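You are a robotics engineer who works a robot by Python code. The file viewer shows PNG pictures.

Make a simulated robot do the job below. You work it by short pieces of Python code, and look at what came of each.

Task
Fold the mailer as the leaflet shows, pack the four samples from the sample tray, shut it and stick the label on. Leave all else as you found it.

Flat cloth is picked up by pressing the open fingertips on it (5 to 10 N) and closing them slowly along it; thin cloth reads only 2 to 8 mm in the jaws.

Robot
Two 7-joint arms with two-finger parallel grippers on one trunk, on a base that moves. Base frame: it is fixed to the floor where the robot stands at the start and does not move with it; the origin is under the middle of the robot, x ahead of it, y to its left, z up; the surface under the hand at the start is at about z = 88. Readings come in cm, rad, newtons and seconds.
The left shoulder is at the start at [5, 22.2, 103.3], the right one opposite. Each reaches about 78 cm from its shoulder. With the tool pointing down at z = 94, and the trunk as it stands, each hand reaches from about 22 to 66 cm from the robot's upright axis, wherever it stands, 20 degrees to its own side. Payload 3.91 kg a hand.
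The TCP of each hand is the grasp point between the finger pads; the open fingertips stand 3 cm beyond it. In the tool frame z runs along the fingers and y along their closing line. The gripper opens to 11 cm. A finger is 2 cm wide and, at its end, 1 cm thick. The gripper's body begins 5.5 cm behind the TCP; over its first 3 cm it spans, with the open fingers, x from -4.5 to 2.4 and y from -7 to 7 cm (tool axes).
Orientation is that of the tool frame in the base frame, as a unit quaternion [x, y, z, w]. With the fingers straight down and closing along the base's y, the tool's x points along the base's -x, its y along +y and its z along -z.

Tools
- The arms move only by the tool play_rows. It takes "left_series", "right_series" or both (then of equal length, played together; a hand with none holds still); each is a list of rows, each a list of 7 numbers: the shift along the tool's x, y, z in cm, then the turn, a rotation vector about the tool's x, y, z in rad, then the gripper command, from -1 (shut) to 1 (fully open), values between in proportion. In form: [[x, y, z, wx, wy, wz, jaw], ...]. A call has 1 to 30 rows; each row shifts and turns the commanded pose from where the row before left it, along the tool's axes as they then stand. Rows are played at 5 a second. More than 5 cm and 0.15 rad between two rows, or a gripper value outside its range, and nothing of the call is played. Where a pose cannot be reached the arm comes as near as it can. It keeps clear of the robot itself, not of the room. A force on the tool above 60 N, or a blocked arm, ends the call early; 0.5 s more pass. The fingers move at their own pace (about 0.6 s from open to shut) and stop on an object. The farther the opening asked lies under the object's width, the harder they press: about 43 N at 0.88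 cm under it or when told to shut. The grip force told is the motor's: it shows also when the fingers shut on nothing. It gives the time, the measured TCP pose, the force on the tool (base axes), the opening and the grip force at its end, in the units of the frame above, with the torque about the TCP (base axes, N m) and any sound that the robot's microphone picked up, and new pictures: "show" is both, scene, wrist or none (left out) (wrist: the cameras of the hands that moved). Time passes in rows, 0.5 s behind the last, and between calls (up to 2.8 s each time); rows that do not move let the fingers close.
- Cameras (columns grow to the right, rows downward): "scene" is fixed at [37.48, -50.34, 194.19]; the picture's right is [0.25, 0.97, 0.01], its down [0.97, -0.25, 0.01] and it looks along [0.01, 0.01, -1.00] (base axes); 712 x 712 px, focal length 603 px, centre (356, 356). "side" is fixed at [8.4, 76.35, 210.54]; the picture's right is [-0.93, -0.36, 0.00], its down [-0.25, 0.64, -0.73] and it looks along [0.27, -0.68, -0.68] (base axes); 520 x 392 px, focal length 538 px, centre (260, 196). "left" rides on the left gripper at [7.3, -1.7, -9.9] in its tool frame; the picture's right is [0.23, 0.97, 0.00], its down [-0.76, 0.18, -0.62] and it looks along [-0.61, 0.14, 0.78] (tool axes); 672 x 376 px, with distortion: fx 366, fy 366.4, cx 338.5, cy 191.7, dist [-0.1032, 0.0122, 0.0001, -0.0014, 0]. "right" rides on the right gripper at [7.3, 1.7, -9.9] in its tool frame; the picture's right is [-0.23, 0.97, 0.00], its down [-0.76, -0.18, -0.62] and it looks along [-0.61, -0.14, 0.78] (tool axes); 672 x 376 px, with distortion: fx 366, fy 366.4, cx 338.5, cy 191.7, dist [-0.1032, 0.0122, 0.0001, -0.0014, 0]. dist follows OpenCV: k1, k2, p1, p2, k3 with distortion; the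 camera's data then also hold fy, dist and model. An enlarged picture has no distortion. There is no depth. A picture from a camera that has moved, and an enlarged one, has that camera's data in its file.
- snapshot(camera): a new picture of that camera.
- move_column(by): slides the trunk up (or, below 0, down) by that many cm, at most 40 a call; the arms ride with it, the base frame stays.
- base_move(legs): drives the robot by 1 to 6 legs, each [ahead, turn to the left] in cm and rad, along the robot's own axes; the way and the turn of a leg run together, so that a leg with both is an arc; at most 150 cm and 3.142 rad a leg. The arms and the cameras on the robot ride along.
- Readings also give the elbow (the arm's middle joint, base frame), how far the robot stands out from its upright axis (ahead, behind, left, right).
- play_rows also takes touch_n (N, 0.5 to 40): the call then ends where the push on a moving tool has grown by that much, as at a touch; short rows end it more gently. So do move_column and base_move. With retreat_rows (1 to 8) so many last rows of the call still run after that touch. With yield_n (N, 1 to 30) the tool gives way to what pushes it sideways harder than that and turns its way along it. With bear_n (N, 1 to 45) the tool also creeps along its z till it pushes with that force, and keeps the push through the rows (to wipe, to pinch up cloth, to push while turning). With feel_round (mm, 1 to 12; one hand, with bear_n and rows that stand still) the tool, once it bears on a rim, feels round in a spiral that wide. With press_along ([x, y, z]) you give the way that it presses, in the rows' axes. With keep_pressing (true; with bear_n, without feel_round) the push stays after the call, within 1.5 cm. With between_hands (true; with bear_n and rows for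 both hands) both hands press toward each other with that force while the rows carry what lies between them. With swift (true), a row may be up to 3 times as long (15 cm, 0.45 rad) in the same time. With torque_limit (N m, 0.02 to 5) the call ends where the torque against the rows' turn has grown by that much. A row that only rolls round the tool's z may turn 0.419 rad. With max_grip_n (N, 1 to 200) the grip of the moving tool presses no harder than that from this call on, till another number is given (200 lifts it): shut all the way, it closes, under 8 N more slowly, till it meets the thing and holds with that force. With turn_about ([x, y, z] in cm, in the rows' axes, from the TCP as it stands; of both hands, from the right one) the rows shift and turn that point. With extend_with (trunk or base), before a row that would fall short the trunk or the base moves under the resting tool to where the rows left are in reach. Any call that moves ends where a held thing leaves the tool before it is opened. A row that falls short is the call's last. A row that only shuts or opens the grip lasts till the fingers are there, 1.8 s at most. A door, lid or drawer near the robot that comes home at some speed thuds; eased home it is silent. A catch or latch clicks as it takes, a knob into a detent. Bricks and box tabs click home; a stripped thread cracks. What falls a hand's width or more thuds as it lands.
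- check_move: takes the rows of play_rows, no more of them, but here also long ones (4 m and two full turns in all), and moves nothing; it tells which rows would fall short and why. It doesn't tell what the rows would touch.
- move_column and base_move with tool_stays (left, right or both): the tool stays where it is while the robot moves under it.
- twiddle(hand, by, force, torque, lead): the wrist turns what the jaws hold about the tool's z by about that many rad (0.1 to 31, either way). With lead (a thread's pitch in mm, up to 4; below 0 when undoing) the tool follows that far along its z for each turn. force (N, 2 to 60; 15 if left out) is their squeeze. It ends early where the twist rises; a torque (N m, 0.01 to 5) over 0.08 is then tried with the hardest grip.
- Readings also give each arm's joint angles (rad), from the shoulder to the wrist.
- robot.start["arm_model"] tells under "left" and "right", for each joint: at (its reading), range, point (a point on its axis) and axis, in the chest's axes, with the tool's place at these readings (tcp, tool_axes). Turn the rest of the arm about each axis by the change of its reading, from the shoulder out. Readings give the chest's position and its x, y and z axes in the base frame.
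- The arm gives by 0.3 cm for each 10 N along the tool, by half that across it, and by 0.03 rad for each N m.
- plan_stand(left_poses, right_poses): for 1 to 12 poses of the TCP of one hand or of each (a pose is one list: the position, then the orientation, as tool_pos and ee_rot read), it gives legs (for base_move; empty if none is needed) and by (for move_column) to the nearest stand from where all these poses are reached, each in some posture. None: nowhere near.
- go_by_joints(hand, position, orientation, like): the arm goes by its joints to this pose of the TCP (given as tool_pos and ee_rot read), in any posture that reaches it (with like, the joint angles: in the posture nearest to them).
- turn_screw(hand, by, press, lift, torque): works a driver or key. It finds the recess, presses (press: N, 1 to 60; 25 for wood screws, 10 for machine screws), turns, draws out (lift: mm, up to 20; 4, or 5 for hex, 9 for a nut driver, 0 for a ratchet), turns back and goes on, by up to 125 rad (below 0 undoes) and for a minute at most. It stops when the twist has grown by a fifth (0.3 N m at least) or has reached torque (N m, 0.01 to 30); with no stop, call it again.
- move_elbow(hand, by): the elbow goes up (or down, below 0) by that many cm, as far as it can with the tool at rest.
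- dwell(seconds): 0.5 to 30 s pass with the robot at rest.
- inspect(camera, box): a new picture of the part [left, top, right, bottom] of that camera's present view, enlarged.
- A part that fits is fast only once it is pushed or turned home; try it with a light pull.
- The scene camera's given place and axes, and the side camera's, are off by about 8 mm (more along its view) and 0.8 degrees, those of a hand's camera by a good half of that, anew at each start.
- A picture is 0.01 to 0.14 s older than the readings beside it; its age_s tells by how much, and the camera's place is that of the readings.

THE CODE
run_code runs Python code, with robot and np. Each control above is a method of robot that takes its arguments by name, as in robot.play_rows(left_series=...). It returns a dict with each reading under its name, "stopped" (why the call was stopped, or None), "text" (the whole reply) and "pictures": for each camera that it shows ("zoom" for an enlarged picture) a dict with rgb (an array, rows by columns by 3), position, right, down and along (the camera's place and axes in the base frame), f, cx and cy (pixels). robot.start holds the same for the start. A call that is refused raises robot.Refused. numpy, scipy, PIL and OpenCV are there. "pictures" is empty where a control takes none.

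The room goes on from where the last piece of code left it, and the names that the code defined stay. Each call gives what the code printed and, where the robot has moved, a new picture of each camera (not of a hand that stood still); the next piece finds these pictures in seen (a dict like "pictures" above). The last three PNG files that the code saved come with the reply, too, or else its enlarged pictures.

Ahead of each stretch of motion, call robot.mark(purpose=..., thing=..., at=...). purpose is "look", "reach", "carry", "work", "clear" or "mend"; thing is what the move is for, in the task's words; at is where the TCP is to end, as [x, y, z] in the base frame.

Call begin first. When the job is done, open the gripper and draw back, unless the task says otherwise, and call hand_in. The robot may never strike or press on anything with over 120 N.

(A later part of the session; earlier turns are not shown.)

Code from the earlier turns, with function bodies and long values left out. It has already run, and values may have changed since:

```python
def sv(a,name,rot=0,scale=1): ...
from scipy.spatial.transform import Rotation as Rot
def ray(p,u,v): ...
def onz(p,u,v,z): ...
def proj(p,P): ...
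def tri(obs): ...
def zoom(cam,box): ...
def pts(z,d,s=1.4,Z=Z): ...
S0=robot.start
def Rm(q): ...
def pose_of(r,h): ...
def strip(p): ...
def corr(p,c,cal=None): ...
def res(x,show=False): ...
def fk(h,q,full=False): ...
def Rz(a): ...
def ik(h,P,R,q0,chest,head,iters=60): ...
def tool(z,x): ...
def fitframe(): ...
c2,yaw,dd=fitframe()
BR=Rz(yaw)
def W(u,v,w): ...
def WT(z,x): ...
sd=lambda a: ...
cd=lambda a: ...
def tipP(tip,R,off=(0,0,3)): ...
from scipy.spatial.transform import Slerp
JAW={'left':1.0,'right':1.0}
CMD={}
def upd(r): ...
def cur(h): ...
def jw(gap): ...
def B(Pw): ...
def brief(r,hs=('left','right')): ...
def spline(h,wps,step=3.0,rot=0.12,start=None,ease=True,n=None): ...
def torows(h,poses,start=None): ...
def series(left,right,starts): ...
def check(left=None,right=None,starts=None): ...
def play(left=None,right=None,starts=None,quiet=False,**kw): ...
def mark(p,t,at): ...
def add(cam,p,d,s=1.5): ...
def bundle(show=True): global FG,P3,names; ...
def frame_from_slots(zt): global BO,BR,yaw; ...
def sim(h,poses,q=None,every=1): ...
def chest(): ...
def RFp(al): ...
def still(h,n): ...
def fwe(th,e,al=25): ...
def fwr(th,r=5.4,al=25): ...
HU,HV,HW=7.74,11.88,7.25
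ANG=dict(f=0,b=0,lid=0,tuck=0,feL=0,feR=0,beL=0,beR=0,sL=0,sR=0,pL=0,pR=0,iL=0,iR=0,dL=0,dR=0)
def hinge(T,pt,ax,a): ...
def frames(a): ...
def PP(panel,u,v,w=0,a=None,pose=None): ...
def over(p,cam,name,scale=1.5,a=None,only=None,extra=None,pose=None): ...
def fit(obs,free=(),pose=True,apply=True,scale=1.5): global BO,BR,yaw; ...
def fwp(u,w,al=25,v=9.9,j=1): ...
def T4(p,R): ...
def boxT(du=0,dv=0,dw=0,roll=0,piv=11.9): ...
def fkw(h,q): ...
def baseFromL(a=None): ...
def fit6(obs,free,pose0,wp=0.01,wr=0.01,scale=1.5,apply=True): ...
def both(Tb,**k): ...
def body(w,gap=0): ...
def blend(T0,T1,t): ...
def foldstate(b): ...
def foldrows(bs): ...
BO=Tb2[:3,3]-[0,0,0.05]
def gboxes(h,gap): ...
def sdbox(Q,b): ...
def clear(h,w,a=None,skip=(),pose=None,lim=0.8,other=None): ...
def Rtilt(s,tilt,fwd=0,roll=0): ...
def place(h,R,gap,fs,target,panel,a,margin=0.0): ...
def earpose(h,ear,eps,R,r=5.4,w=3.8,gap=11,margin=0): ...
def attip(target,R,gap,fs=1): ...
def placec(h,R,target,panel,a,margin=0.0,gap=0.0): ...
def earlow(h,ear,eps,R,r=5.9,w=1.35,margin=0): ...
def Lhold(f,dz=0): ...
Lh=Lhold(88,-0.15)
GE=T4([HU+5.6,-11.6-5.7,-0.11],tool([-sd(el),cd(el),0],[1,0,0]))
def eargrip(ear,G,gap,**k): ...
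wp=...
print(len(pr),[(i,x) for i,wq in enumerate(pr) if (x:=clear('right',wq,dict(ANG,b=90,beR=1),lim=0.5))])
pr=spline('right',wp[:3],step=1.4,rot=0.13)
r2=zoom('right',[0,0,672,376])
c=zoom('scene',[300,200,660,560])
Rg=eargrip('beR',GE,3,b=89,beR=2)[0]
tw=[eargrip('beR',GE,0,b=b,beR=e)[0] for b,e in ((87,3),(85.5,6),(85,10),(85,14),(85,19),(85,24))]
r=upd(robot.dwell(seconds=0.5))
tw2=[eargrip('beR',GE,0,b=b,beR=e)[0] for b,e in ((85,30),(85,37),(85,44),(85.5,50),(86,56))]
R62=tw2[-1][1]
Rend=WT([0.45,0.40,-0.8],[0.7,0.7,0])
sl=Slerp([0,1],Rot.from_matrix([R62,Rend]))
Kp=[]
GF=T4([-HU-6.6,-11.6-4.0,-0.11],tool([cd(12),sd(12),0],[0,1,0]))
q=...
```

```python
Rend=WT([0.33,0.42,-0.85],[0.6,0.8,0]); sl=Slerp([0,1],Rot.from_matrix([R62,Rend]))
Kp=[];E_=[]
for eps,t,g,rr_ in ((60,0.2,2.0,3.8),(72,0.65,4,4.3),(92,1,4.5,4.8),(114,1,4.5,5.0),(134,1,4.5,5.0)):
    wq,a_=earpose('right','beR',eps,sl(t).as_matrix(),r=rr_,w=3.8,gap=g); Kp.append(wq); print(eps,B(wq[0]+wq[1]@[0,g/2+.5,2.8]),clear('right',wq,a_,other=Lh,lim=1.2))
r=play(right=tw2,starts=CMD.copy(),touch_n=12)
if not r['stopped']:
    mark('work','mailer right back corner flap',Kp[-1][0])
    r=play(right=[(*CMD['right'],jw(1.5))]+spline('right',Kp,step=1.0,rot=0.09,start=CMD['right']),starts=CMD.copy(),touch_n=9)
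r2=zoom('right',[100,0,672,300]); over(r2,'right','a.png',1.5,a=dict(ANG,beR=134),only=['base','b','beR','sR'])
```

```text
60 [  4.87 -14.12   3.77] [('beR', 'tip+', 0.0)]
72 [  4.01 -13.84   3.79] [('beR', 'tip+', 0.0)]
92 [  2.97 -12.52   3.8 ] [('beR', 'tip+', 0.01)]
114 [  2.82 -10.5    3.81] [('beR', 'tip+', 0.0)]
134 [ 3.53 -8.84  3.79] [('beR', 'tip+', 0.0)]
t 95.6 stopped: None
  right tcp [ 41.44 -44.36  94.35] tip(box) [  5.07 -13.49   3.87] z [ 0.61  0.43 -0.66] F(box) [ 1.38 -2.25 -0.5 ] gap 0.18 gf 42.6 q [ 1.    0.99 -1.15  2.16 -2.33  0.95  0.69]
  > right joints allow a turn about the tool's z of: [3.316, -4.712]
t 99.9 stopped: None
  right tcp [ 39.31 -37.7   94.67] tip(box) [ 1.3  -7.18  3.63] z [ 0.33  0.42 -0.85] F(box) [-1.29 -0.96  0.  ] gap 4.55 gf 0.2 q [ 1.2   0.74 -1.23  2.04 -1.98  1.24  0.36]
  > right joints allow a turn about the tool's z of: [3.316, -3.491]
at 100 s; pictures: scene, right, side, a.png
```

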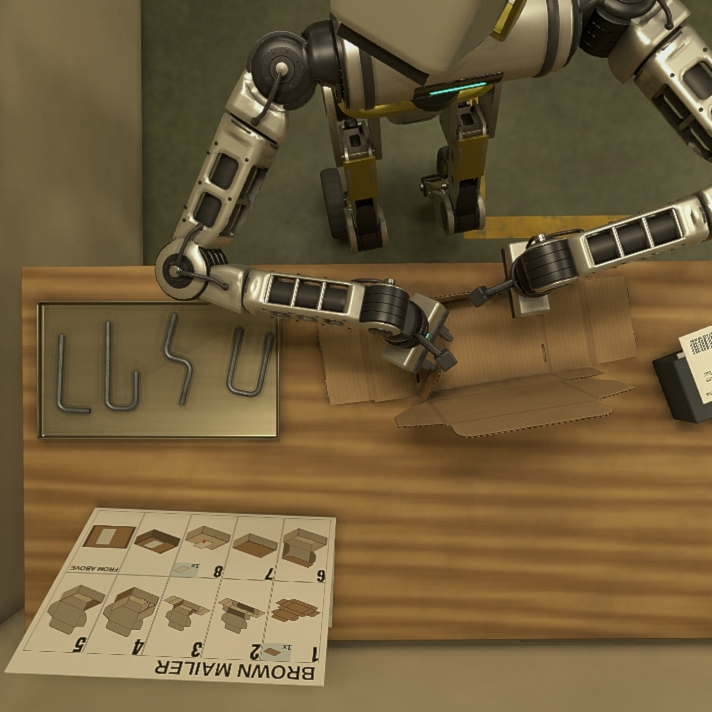

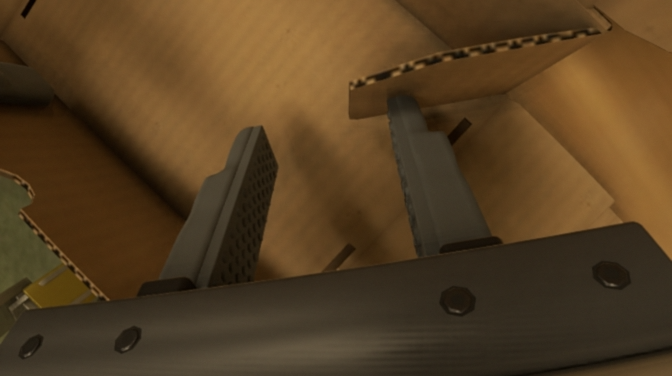

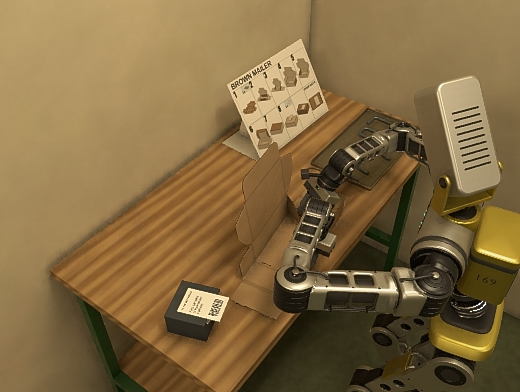

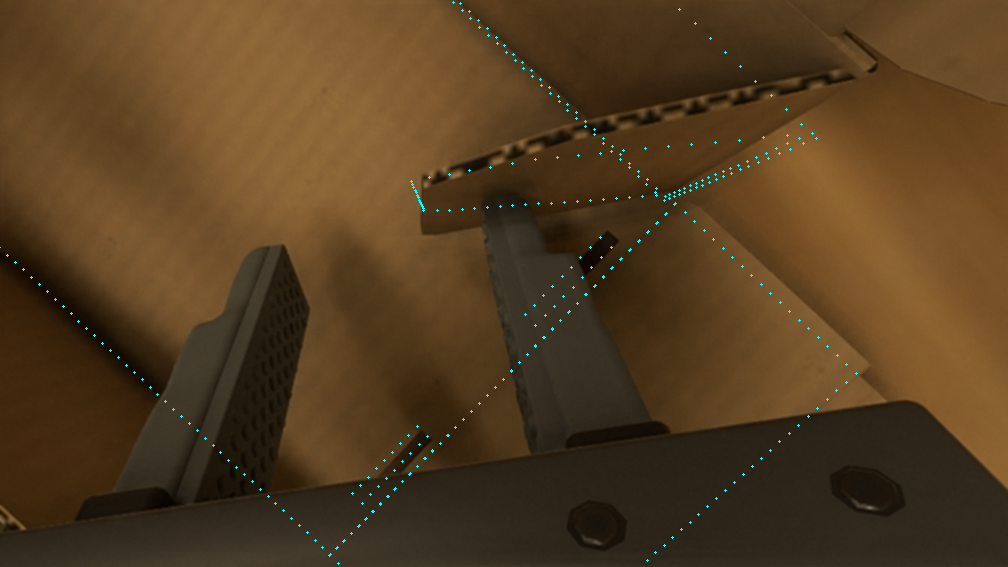

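```python
c=zoom('scene',[300,230,660,590])
ANG['beR']=122
obs=[('right',r2,*o) for o in [('beR',13.15,-18.76,423,177),('beR',8.36,-18.76,422,230),('beR',14.82,-11.6,853,70),('base',5.64,-11.43,619,239),('base',5.64,-10.97,607,230),('base',-2.46,-11.43,433,441),('base',-2.46,-10.97,422,430),('sR',7.79,-19.22,872,368),('beR',14.43,-16.3,541,131)]]
ps=fit6(obs,['b','beR'],(BO,BR),wp=0.1,wr=0.1)
over(r2,'right','a.png',1.5,pose=ps,only=['base','b','beR','sR'])
```

```text
shift [-0.13 -0.    0.26 -1.58  0.27  1.21] {'b': 84.0, 'beR': 128.6} rms 0.11 max 0.32
at 100 s; pictures: a.png
```

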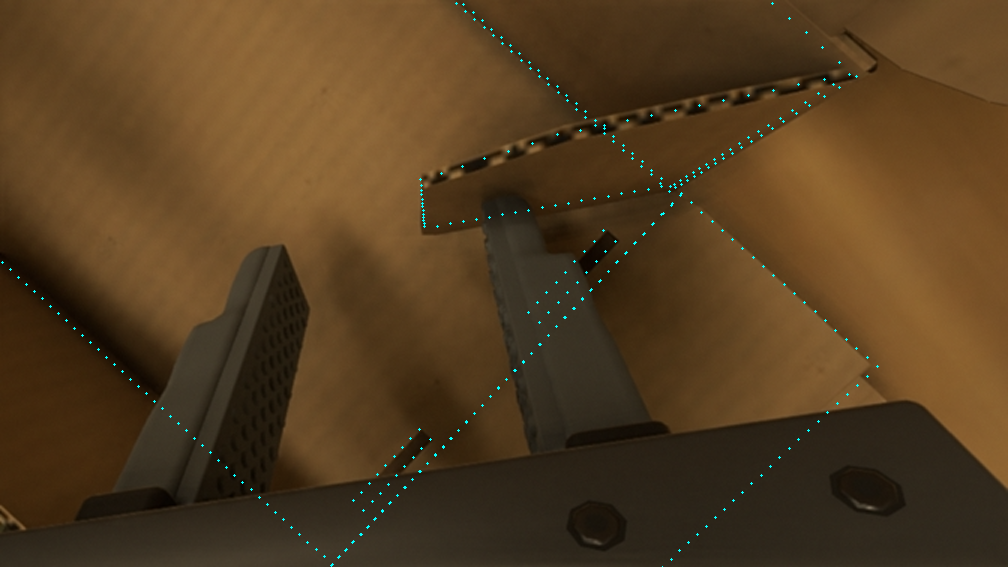

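```python
p,R=CMD['right']
r=play(right=spline('right',[(p+BR@[0.5,0.4,0],R,JAW['right'])],n=2,start=CMD['right']),starts=CMD.copy(),quiet=True)
BO=BO+BR@[-0.1,0,0]; yaw+=np.radians(0.8); BR=Rz(yaw); ANG.update(beR=86,b=88)
Fg=eargrip('feR',GF,3.5,feR=0)[0]
sl=Slerp([0,1],Rot.from_matrix([R,Fg[1]]))
wp=[Kp[3],(Kp[2][0]+[0,0,1.0],Kp[2][1],Kp[2][2]),(Kp[2][0]+BR@[-1,-2.6,4.4],sl(0.25).as_matrix(),jw(4.2)),(Fg[0]-4.9*Fg[1][:,2]+BR@[1.5,0,0],sl(0.9).as_matrix(),jw(3.8)),(Fg[0]-3.0*Fg[1][:,2],Fg[1],jw(3.5))]
pr=spline('right',wp,step=1.6,rot=0.11)
print(len(pr),[(i,x) for i,wq in enumerate(pr) if (x:=clear('right',wq,lim=0.5,other=Lh))])
mark('reach','mailer right front corner flap',Fg[0])
r=play(right=pr)
r2=zoom('right',[100,0,672,300]); over(r2,'right','a.png',1.5,only=['base','b','beR','sR','f','feR'])
c=zoom('scene',[300,200,660,560]); over(c,'scene','c.png',1.4)
```

```text
15 [(0, [('beR', 'fin+', 0.06)]), (1, [('beR', 'fin+', -0.42)]), (2, [('beR', 'tip+', -0.56)]), (3, [('beR', 'tip+', -0.49)]), (4, [('beR', 'tip+', 0.05)])]
t 104.1 stopped: None
  right tcp [ 30.1  -44.56  97.89] tip(box) [ -8.03 -15.6    6.46] z [ 0.04  0.21 -0.98] F(box) [ 0.15 -0.49  0.  ] gap 3.56 gf 0.0 q [ 1.35  0.92 -1.2   2.18 -1.55  1.59 -0.31]
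  > right joints allow a turn about the tool's z of: [3.316, -2.618]
at 104 s; pictures: scene, right, side, a.png, c.png
```

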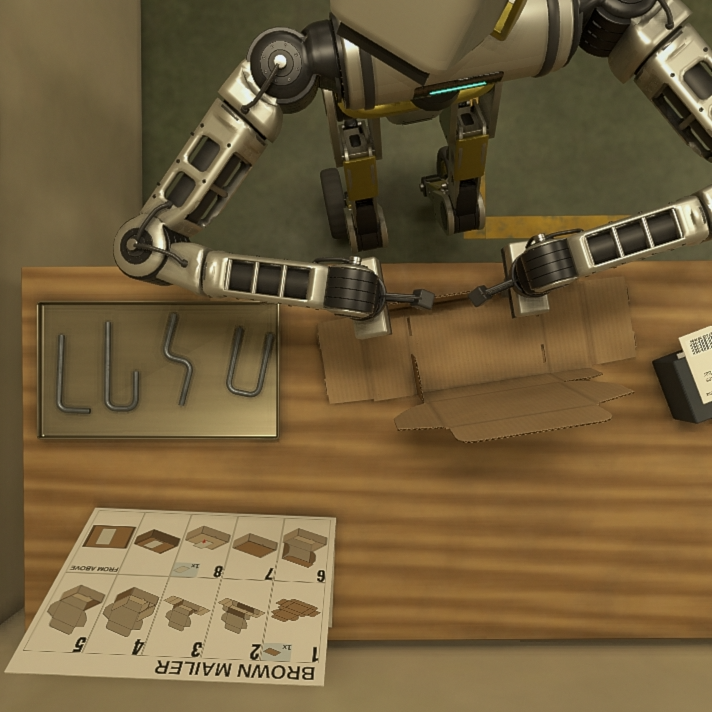

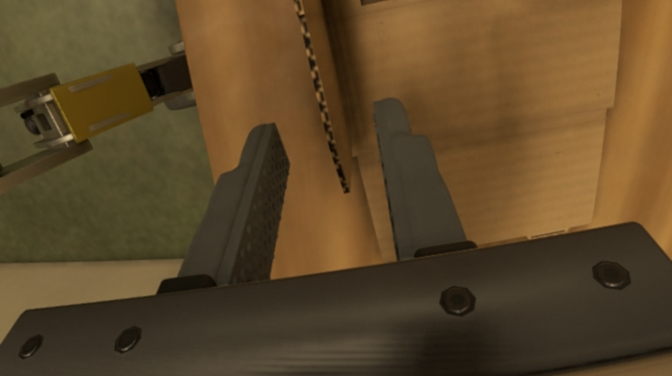

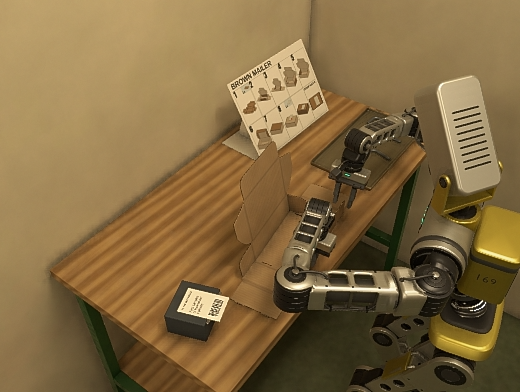

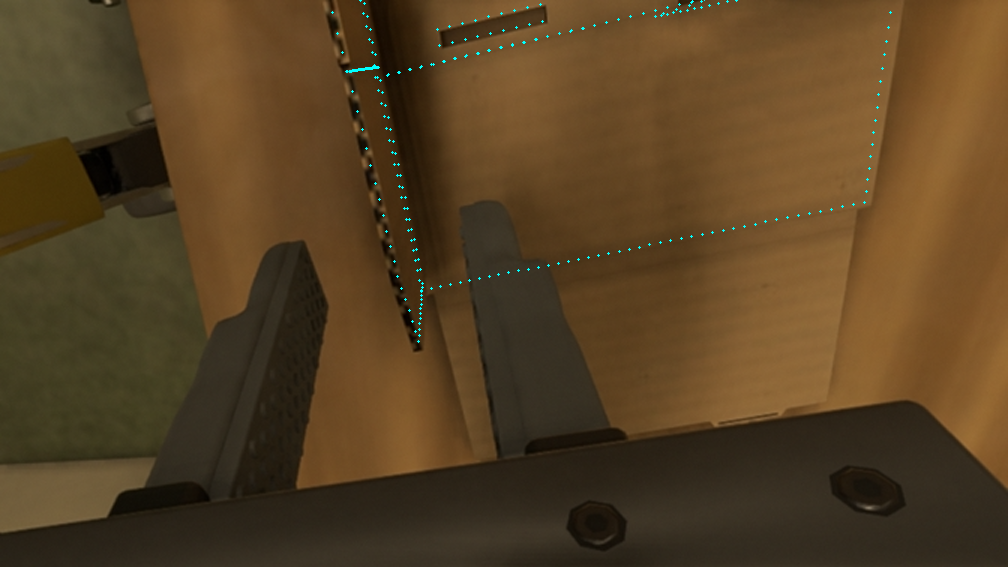

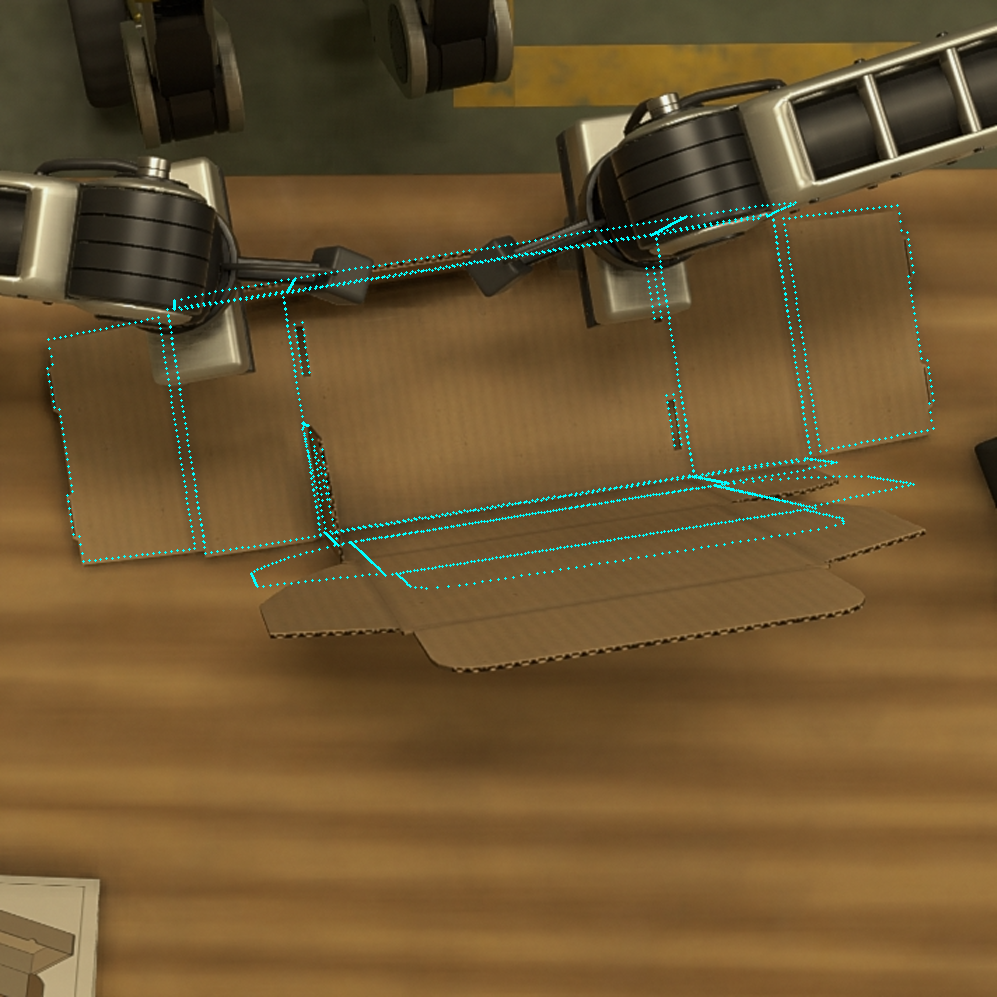

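```python
fit([('scene',c,*o,1.4) for o in [('iL',7.08,26.93,932,434),('iR',7.08,-26.93,82,565),('iR',-7.08,-26.93,49,340),('dL',27.02,17.08,925,532),('dR',27.02,-17.08,271,635),('base',-5.64,-11.43,296,324),('base',5.64,11.43,681,451),('beR',13.15,-18.76,315,425)]],free=['b','beR'])
Fg=eargrip('feR',GF,3.5,feR=0)[0]
Kf=[];tw=[eargrip('feR',GF,0,feR=e)[0] for e in (3,8,14,21,28,35,42,49,56,62)]
Rend=WT([0.12,0.42,-0.9],[-0.95,0.3,0]); sl=Slerp([0,1],Rot.from_matrix([tw[-1][1],Rend]))
def earpose2(h,ear,eps,R,fs,r,w,gap,margin=0):
    s=1 if ear[-1]=='L' else -1; a=dict(ANG); a[ear]=eps; su=1 if ear[0]=='b' else -1
    tg=(frames(a)[ear]@np.array([su*(HU+w),s*(11.6+r),-0.11,1]))[:3]
    return place(h,R,gap,fs,tg,ear,a,margin),a
for eps,t,g,rr_ in ((66,0.15,1.8,3.9),(78,0.5,3,4.3),(96,0.85,4,4.6),(116,1,4.5,4.8),(136,1,4.5,4.8)):
    wq,a_=earpose2('right','feR',eps,sl(t).as_matrix(),-1,rr_,3.6,g); Kf.append(wq); print(eps,B(wq[0]+wq[1]@[0,-g/2-.5,2.8]),clear('right',wq,a_,other=Lh,lim=1.0))
print([clear('right',w_,dict(ANG,feR=e),skip=('feR',),other=Lh) for w_,e in zip(tw[::3],(3,21,42,62))])
sim('right',[Fg]+tw[::3]+Kf,every=3)
```

```text
shift [ 0.17  0.08 -0.28] {'b': 81.1, 'beR': 88.0} res [ 0.16 -0.08  0.12 -0.24  0.07 -0.04 -0.29  0.   -0.35 -0.2   0.03  0.06  0.12 -0.25  0.14  0.77]
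66 [ -4.58 -13.8    3.63] [('feR', 'tip-', 0.0)]
78 [ -3.82 -13.24   3.66] [('feR', 'tip-', 0.01)]
96 [ -3.2  -12.05   3.68] [('feR', 'tip-', 0.0)]
116 [ -3.07 -10.48   3.69] [('feR', 'tip-', 0.01)]
136 [-3.67 -8.99  3.66] [('feR', 'tip-', 0.01), ('o_cam', 'body', 1.27)]
[[], [], [], []]
0 0.0 [ 1.29  0.89 -1.25  2.17 -1.63  1.54 -0.3 ] elbow [-18.83 -46.09  20.07]
3 0.0 [ 1.34  0.75 -1.28  1.94 -1.53  1.65 -1.11] elbow [-15.96 -42.98  20.24]
6 0.0 [ 1.31  0.73 -1.25  1.92 -1.6   1.54 -1.56] elbow [-15.62 -42.37  19.62]
9 0.0 [ 1.26  0.71 -1.22  2.01 -1.72  1.35 -1.57] elbow [-15.73 -42.06  18.32]
at 104 s; pictures: none, as the robot has not moved
```

```python
Rend=WT([0.05,0.56,-0.83],[-0.97,0.2,0]); sl=Slerp([0,1],Rot.from_matrix([tw[-1][1],Rend])); Kf=[]
for eps,t,g,rr_ in ((66,0.12,1.8,3.9),(78,0.4,3,4.3),(96,0.75,3.5,4.6),(116,0.95,3.5,4.8),(137,1,3.5,4.8)):
    wq,a_=earpose2('right','feR',eps,sl(t).as_matrix(),-1,rr_,3.6,g); Kf.append(wq); print(eps,clear('right',wq,a_,other=Lh,lim=1.0))
r=play(right=spline('right',[Fg],step=1.2),quiet=True)
r=upd(robot.play_rows(right_series=[[0,0,0,0,0,0,-1]]*1)); JAW['right']=-1; brief(r,['right']); print(r['right_ft_torque'])
mark('work','mailer right front corner flap',Kf[-1][0])
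r=play(right=tw,starts={'right':Fg[:2]},touch_n=8)
if not r['stopped']:
    r=play(right=[(*CMD['right'],jw(1.5))]+spline('right',Kf,step=1.0,rot=0.09,start=CMD['right']),starts=CMD.copy(),touch_n=9)
r2=zoom('right',[100,0,672,300]); over(r2,'right','a.png',1.5,a=dict(ANG,feR=135),only=['base','f','feR','sR','beR'])
```

```text
66 [('feR', 'tip-', 0.0)]
78 [('feR', 'tip-', 0.01)]
96 [('feR', 'tip-', 0.01)]
116 [('feR', 'tip-', 0.01)]
137 [('feR', 'tip-', 0.0)]
t 105.7 stopped: None
  right tcp [ 30.59 -43.82  95.14] tip(box) [ -7.7  -14.94   3.71] z [ 0.04  0.21 -0.98] F(box) [ 1.21 -0.07  0.2 ] gap 0.21 gf 43.0 q [ 1.29  0.9  -1.24  2.17 -1.63  1.54 -0.3 ]
  > right joints allow a turn about the tool's z of: [3.316, -2.618]
[-0.06, -0.02, -0.03]
t 108.1 stopped: None
  right tcp [ 34.14 -42.07  95.14] tip(box) [ -4.95 -13.15   3.69] z [-0.16  0.09 -0.98] F(box) [ 0.96  2.22 -0.4 ] gap 0.21 gf 43.4 q [ 1.35  0.66 -1.3   1.83 -1.52  1.72 -1.46]
  > right joints allow a turn about the tool's z of: [4.363, -1.396]
t 111.7 stopped: None
  right tcp [ 35.73 -37.26  95.66] tip(box) [-3.27 -6.82  4.67] z [ 0.05  0.55 -0.83] F(box) [ 1.92 -0.99  0.1 ] gap 3.51 gf 0.2 q [ 1.15  0.79 -1.14  2.   -1.6   1.24 -1.83]
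  > right joints allow a turn about the tool's z of: [4.712, -1.047]
at 112 s; pictures: scene, right, side, a.png
```

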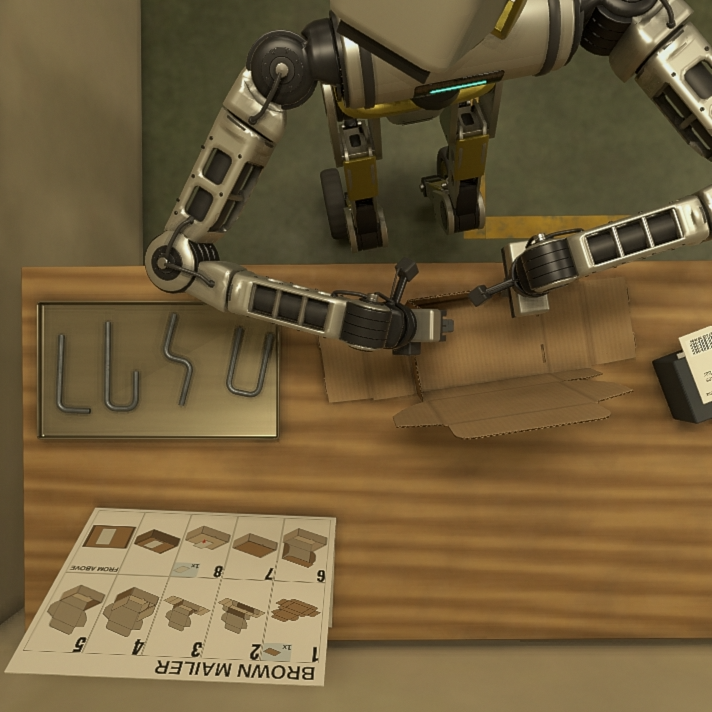

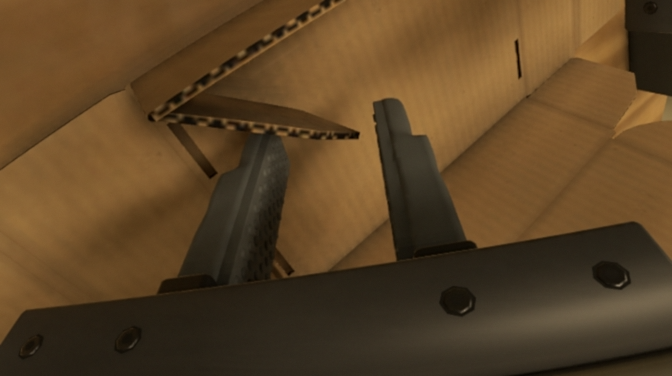

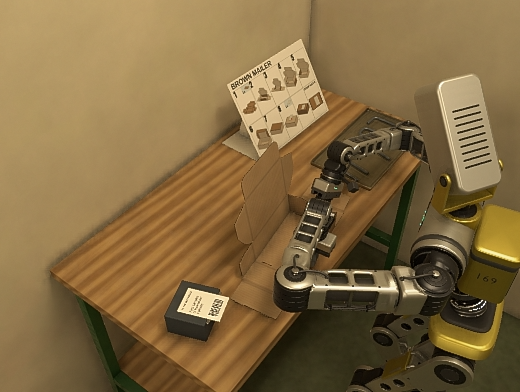

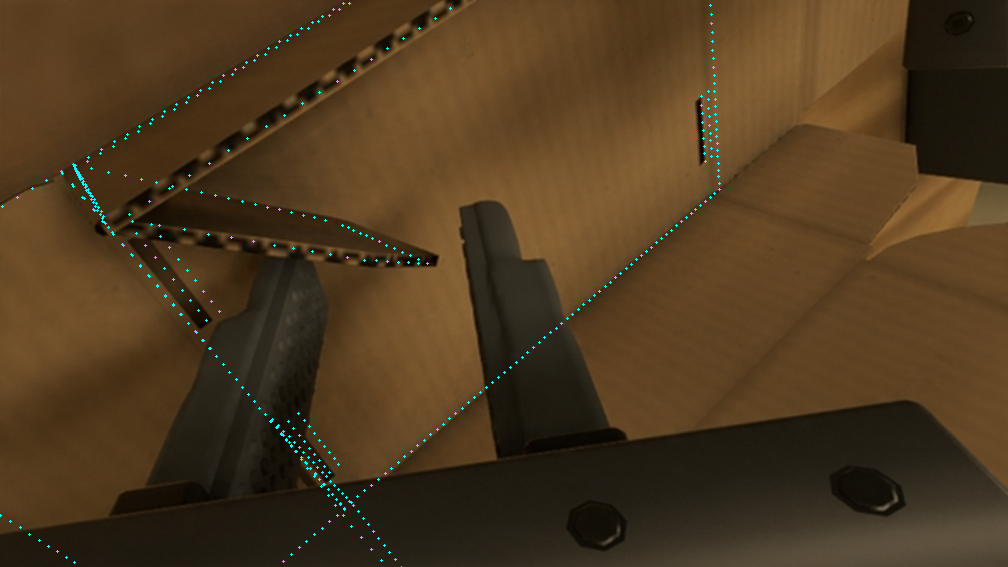

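```python
ANG.update(feR=88,beR=88,b=82)
Lflat=(np.r_[cur('left')[0][:2],92.8],WT([sd(1.5),0,-cd(1.5)],[0,-1,0]),-1)
TL=T4(*Lflat[:2])
def Ltilt(roll):
    Hh=T4(BO,BR)@hinge(np.eye(4),(0,27,0.2),(1,0,0),-roll)@np.linalg.inv(T4(BO,BR)); M=Hh@TL; Tb=Hh@T4(BO,BR)
    return (M[:3,3],M[:3,:3],-1),(Tb[:3,3],Tb[:3,:3])
Lt,pt=Ltilt(5.2); print(B(PP('iR',0,-26.93,-0.22,pose=pt)),B(Lt[0]))
R40=Rtilt(-1,40)
def tipc(t,R,gap=0): return (W(*t)-2.8*R[:,2],R,jw(gap))
sl=Slerp([0,1],Rot.from_matrix([Kf[2][1],R40]))
wp=[Kf[3],(Kf[2][0]+[0,0,1.0],Kf[2][1],Kf[2][2]),tipc((-2.5,-13,9.8),sl(0.3).as_matrix(),3),tipc((-1,-22,9),sl(0.8).as_matrix(),0.5),tipc((0,-30,5.5),R40),tipc((0,-28.6,1.9),R40)]
pr=spline('right',wp,step=2.0,rot=0.11)
n=len(pr); ro=[5.2*np.clip((i-n*0.45)/(n*0.5),0,1) for i in range(n)]
pl=[Ltilt(x)[0] for x in ro]
print(n,[(i,x) for i,wq in enumerate(pr) if (x:=clear('right',wq,lim=0.6,other=pl[i],pose=Ltilt(ro[i])[1]))])
print(body(pr[-1]).min(0),[B(onz(corr(S0['pictures']['scene'],'scene'),280,y,90)) for y in (301,439)])
sim('right',pr,every=6)
mark('reach','mailer right side wall',pr[-1][0])
r=play(right=pr,left=pl)
r2=zoom('right',[100,0,672,300]); over(r2,'right','a.png',1.5,pose=pt,only=['base','f','feR','sR','beR','iR'])
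```

```text
[  0.   -26.75   4.67] [-7.86  6.45  6.19]
21 [(0, [('feR', 'fin-', -0.79)]), (1, [('feR', 'tip-', -0.45)]), (2, [('feR', 'tip-', -0.56)]), (3, [('feR', 'tip-', -0.22)]), (4, [('feR', 'tip-', 0.42)])]
[ -8.9  -46.06   1.26] [array([-11.65, -32.77,   1.5 ]), array([ 11.86, -36.35,   1.5 ])]
0 0.0 [ 1.15  0.8  -1.14  1.98 -1.58  1.25 -1.84] elbow [-17.99 -44.21  17.17]
6 0.0 [ 1.25  0.91 -1.05  1.94 -1.4   1.41 -1.93] elbow [-19.29 -46.41  19.96]
12 0.0 [ 1.09  1.16 -0.95  1.77 -1.18  1.4  -2.51] elbow [-25.68 -50.88  20.15]
18 0.0 [ 0.97  1.21 -0.95  1.6  -1.11  1.39 -2.84] elbow [-27.68 -51.68  19.55]
20 0.0 [ 0.94  1.2  -0.97  1.61 -1.13  1.34 -2.84] elbow [-27.48 -51.44  18.86]
t 116.2 stopped: None
  left tcp [ 32.97 -22.01  94.77] tip(box) [-7.79  6.08  3.28] z [ 0.02 -0.09 -1.  ] F(box) [ 0.17 -1.49 -0.2 ] gap 0.22 gf 42.9 q [ 1.67  0.62 -1.68  2.04 -1.53  1.39 -0.19]
  right tcp [ 36.72 -59.39  92.61] tip(box) [  0.   -28.43   1.82] z [-0.    0.65 -0.76] F(box) [-0.74  0.32  0.4 ] gap 0.02 gf 33.6 q [ 0.95  1.2  -0.99  1.61 -1.12  1.33 -2.84]
  > left joints allow a turn about the tool's z of: [2.793, -3.142]
  > right joints allow a turn about the tool's z of: [5.934, -0.175]
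at 116 s; pictures: scene, right, left, side, a.png
```

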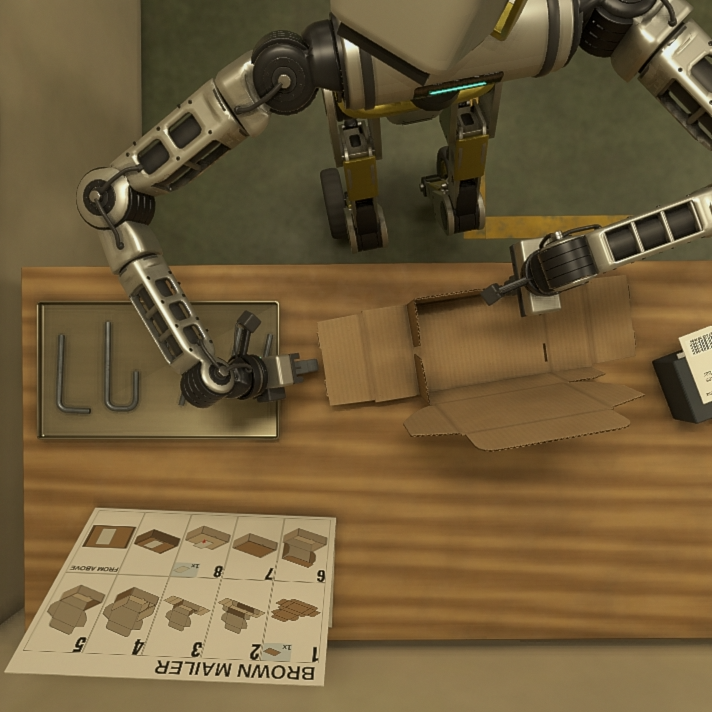

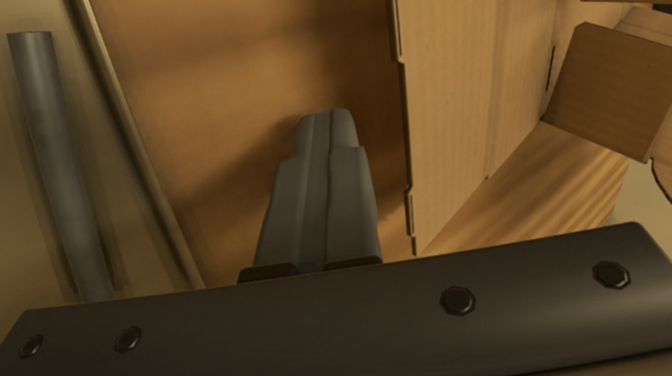

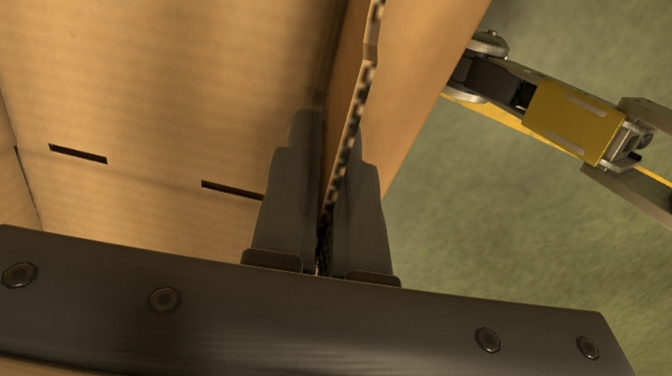

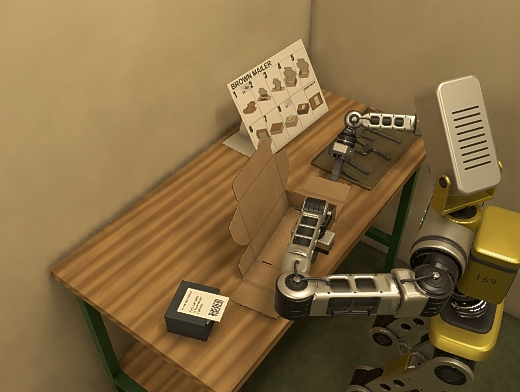

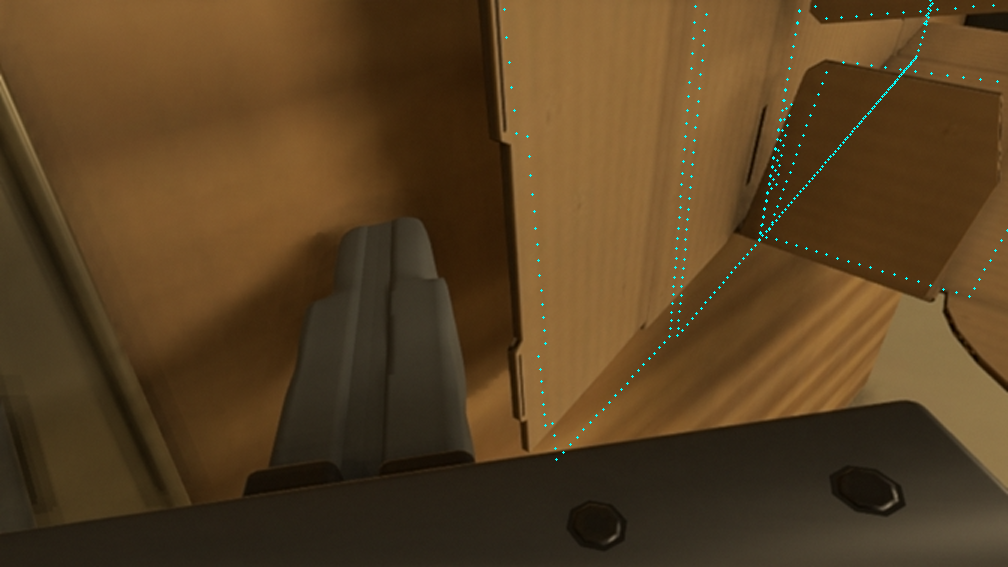

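```python
def wingpose(s,th,phi,R,gap=0,r=5.1,u=0):
    n='L' if s>0 else 'R'; a=dict(ANG); a['s'+n]=th; a['p'+n]=phi/2; a['i'+n]=phi/2; F=frames(a)['i'+n]
    fs=-s; zb=BR.T@R[:,2]; yb=BR.T@R[:,1]*fs; nrm=-F[:3,2]; along=F[:3,1]*s
    if zb@nrm>0.02:   # finger still steeper than the panel: its back carries the panel's edge
        Pt=(F@np.array([u,s*26.93,-0.22,1]))[:3]; corner=Pt+(7.08-r)*zb; side=0.95
    else:
        corner=(F@np.array([u,s*(19.85+r),-0.22,1]))[:3]; side=0.95 if yb@nrm<0 else 0.0
    return (W(*corner)-R@np.array([0,fs*(gap/2+side),2.8]),R,jw(gap)),a
KW=[]
for th in (22,30,40,50,60,70,80,88):
    wq,a_=wingpose(-1,th,0,R40); KW.append(wq); print(th,B(wq[0]+2.8*wq[1][:,2]),clear('right',wq,a_,other=Lflat,lim=0.3))
sim('right',KW,every=3)
mark('work','mailer right side wall',KW[-1][0])
r=play(right=spline('right',[tipc((0,-26.1,1.7),R40)],step=0.9),touch_n=5)
Lp=(Lflat[0]-[0,0,0.55],Lflat[1],-1)
pl=spline('left',[Lflat,Lp],n=7); pr=spline('right',KW[:2],n=7)
r=play(right=pr,left=pl); print(r['left_ft_torque'])
```

```text
22 [  0.   -25.34   3.3 ] [('iR', 'tip+', -0.01)]
30 [  0.   -24.44   5.2 ] [('iR', 'tip+', -0.01)]
40 [  0.   -22.95   7.36] [('iR', 'tip+', -0.0)]
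50 [  0.   -21.12   9.23] [('iR', 'tip+', -0.0)]
60 [  0.   -19.26  10.56] [('iR', 'tip+', 0.03)]
70 [  0.   -17.21  11.54] [('iR', 'tip+', 0.04)]
80 [  0.   -15.02  12.16] [('iR', 'tip+', 0.04)]
88 [  0.   -13.2   12.37] [('iR', 'tip+', 0.04)]
0 0.0 [ 0.99  1.17 -0.99  1.69 -1.15  1.32 -2.72] elbow [-26.37 -51.01  18.7 ]
3 0.0 [ 1.13  1.09 -0.97  1.77 -1.17  1.38 -2.5 ] elbow [-23.95 -49.92  19.59]
6 0.0 [ 1.22  0.95 -0.99  1.81 -1.23  1.38 -2.3 ] elbow [-20.3  -47.41  19.78]
7 0.0 [ 1.24  0.91 -1.    1.82 -1.26  1.37 -2.25] elbow [-19.29 -46.53  19.72]
t 117.7 stopped: None
  right tcp [ 37.01 -56.97  92.23] tip(box) [  0.02 -26.     1.43] z [-0.    0.64 -0.77] F(box) [-0.42  0.15 -1.  ] gap 0.02 gf 32.9 q [ 0.95  1.17 -1.    1.66 -1.15  1.3  -2.77]
  > right joints allow a turn about the tool's z of: [5.934, -0.175]
t 119.6 stopped: None
  left tcp [ 32.98 -22.34  92.82] tip(box) [-7.71  6.03  1.32] z [ 0.03 -0.01 -1.  ] F(box) [-1.83  1.1  14.  ] gap 0.22 gf 42.8 q [ 1.65  0.54 -1.73  2.01 -1.59  1.43 -0.14]
  right tcp [ 37.05 -55.22  95.81] tip(box) [ -0.12 -24.26   5.01] z [ 0.    0.64 -0.77] F(box) [ 1.34 -1.16 -0.9 ] gap 0.02 gf 33.5 q [ 1.02  1.15 -0.97  1.71 -1.16  1.34 -2.67]
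  > left joints allow a turn about the tool's z of: [2.793, -3.142]
  > right joints allow a turn about the tool's z of: [5.76, -0.349]
[-0.3, 0.07, -0.09]
at 120 s; pictures: scene, right, left, side
```

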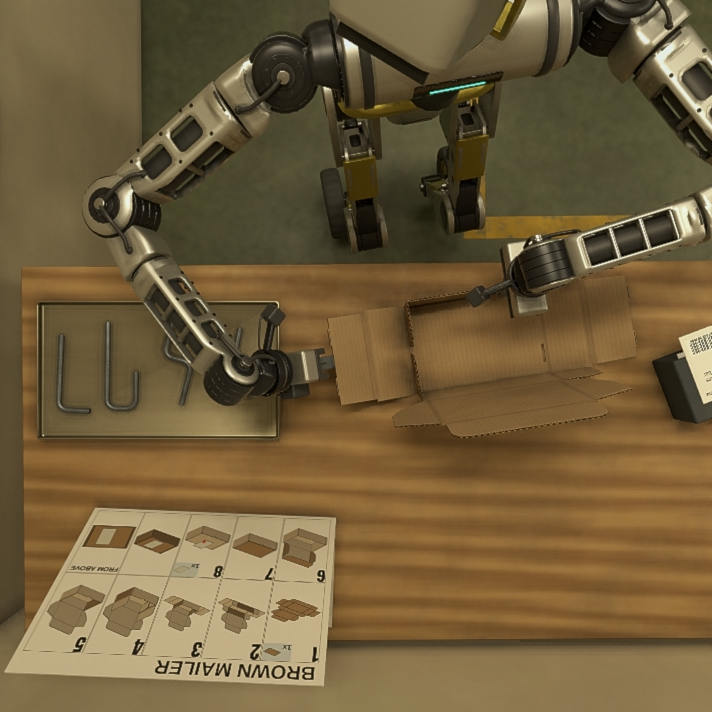

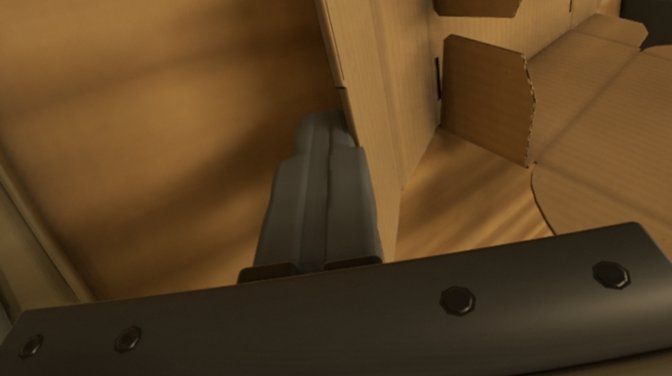

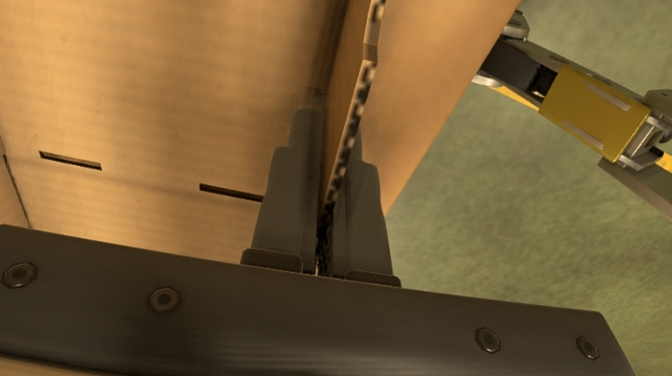

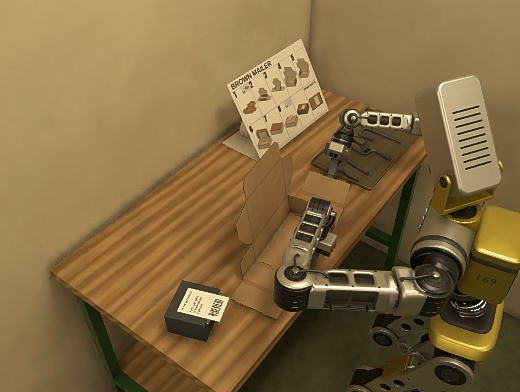

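```python
r=play(right=spline('right',KW[2:],step=1.2),touch_n=8)
ANG['sR']=88
r2=zoom('right',[100,0,672,300]); over(r2,'right','a.png',1.5,only=['base','f','sR','pR','iR'])
c=zoom('scene',[350,250,550,450]); over(c,'scene','c.png',1.4,only=['base','f','b','sR','beR','feR','iR'])
s=zoom('side',[260,160,360,250]); over(s,'side','b.png',1.8,only=['sR','beR','iR'])
```

```text
t 126.1 stopped: None
  right tcp [ 38.53 -44.2  103.25] tip(box) [  0.12 -13.13  12.46] z [-0.    0.65 -0.76] F(box) [-0.2  -0.93  0.3 ] gap 0.02 gf 33.2 q [ 1.24  0.91 -1.    1.8  -1.25  1.37 -2.26]
  > right joints allow a turn about the tool's z of: [5.411, -0.698]
at 126 s; pictures: scene, right, side, a.png, c.png, b.png
```

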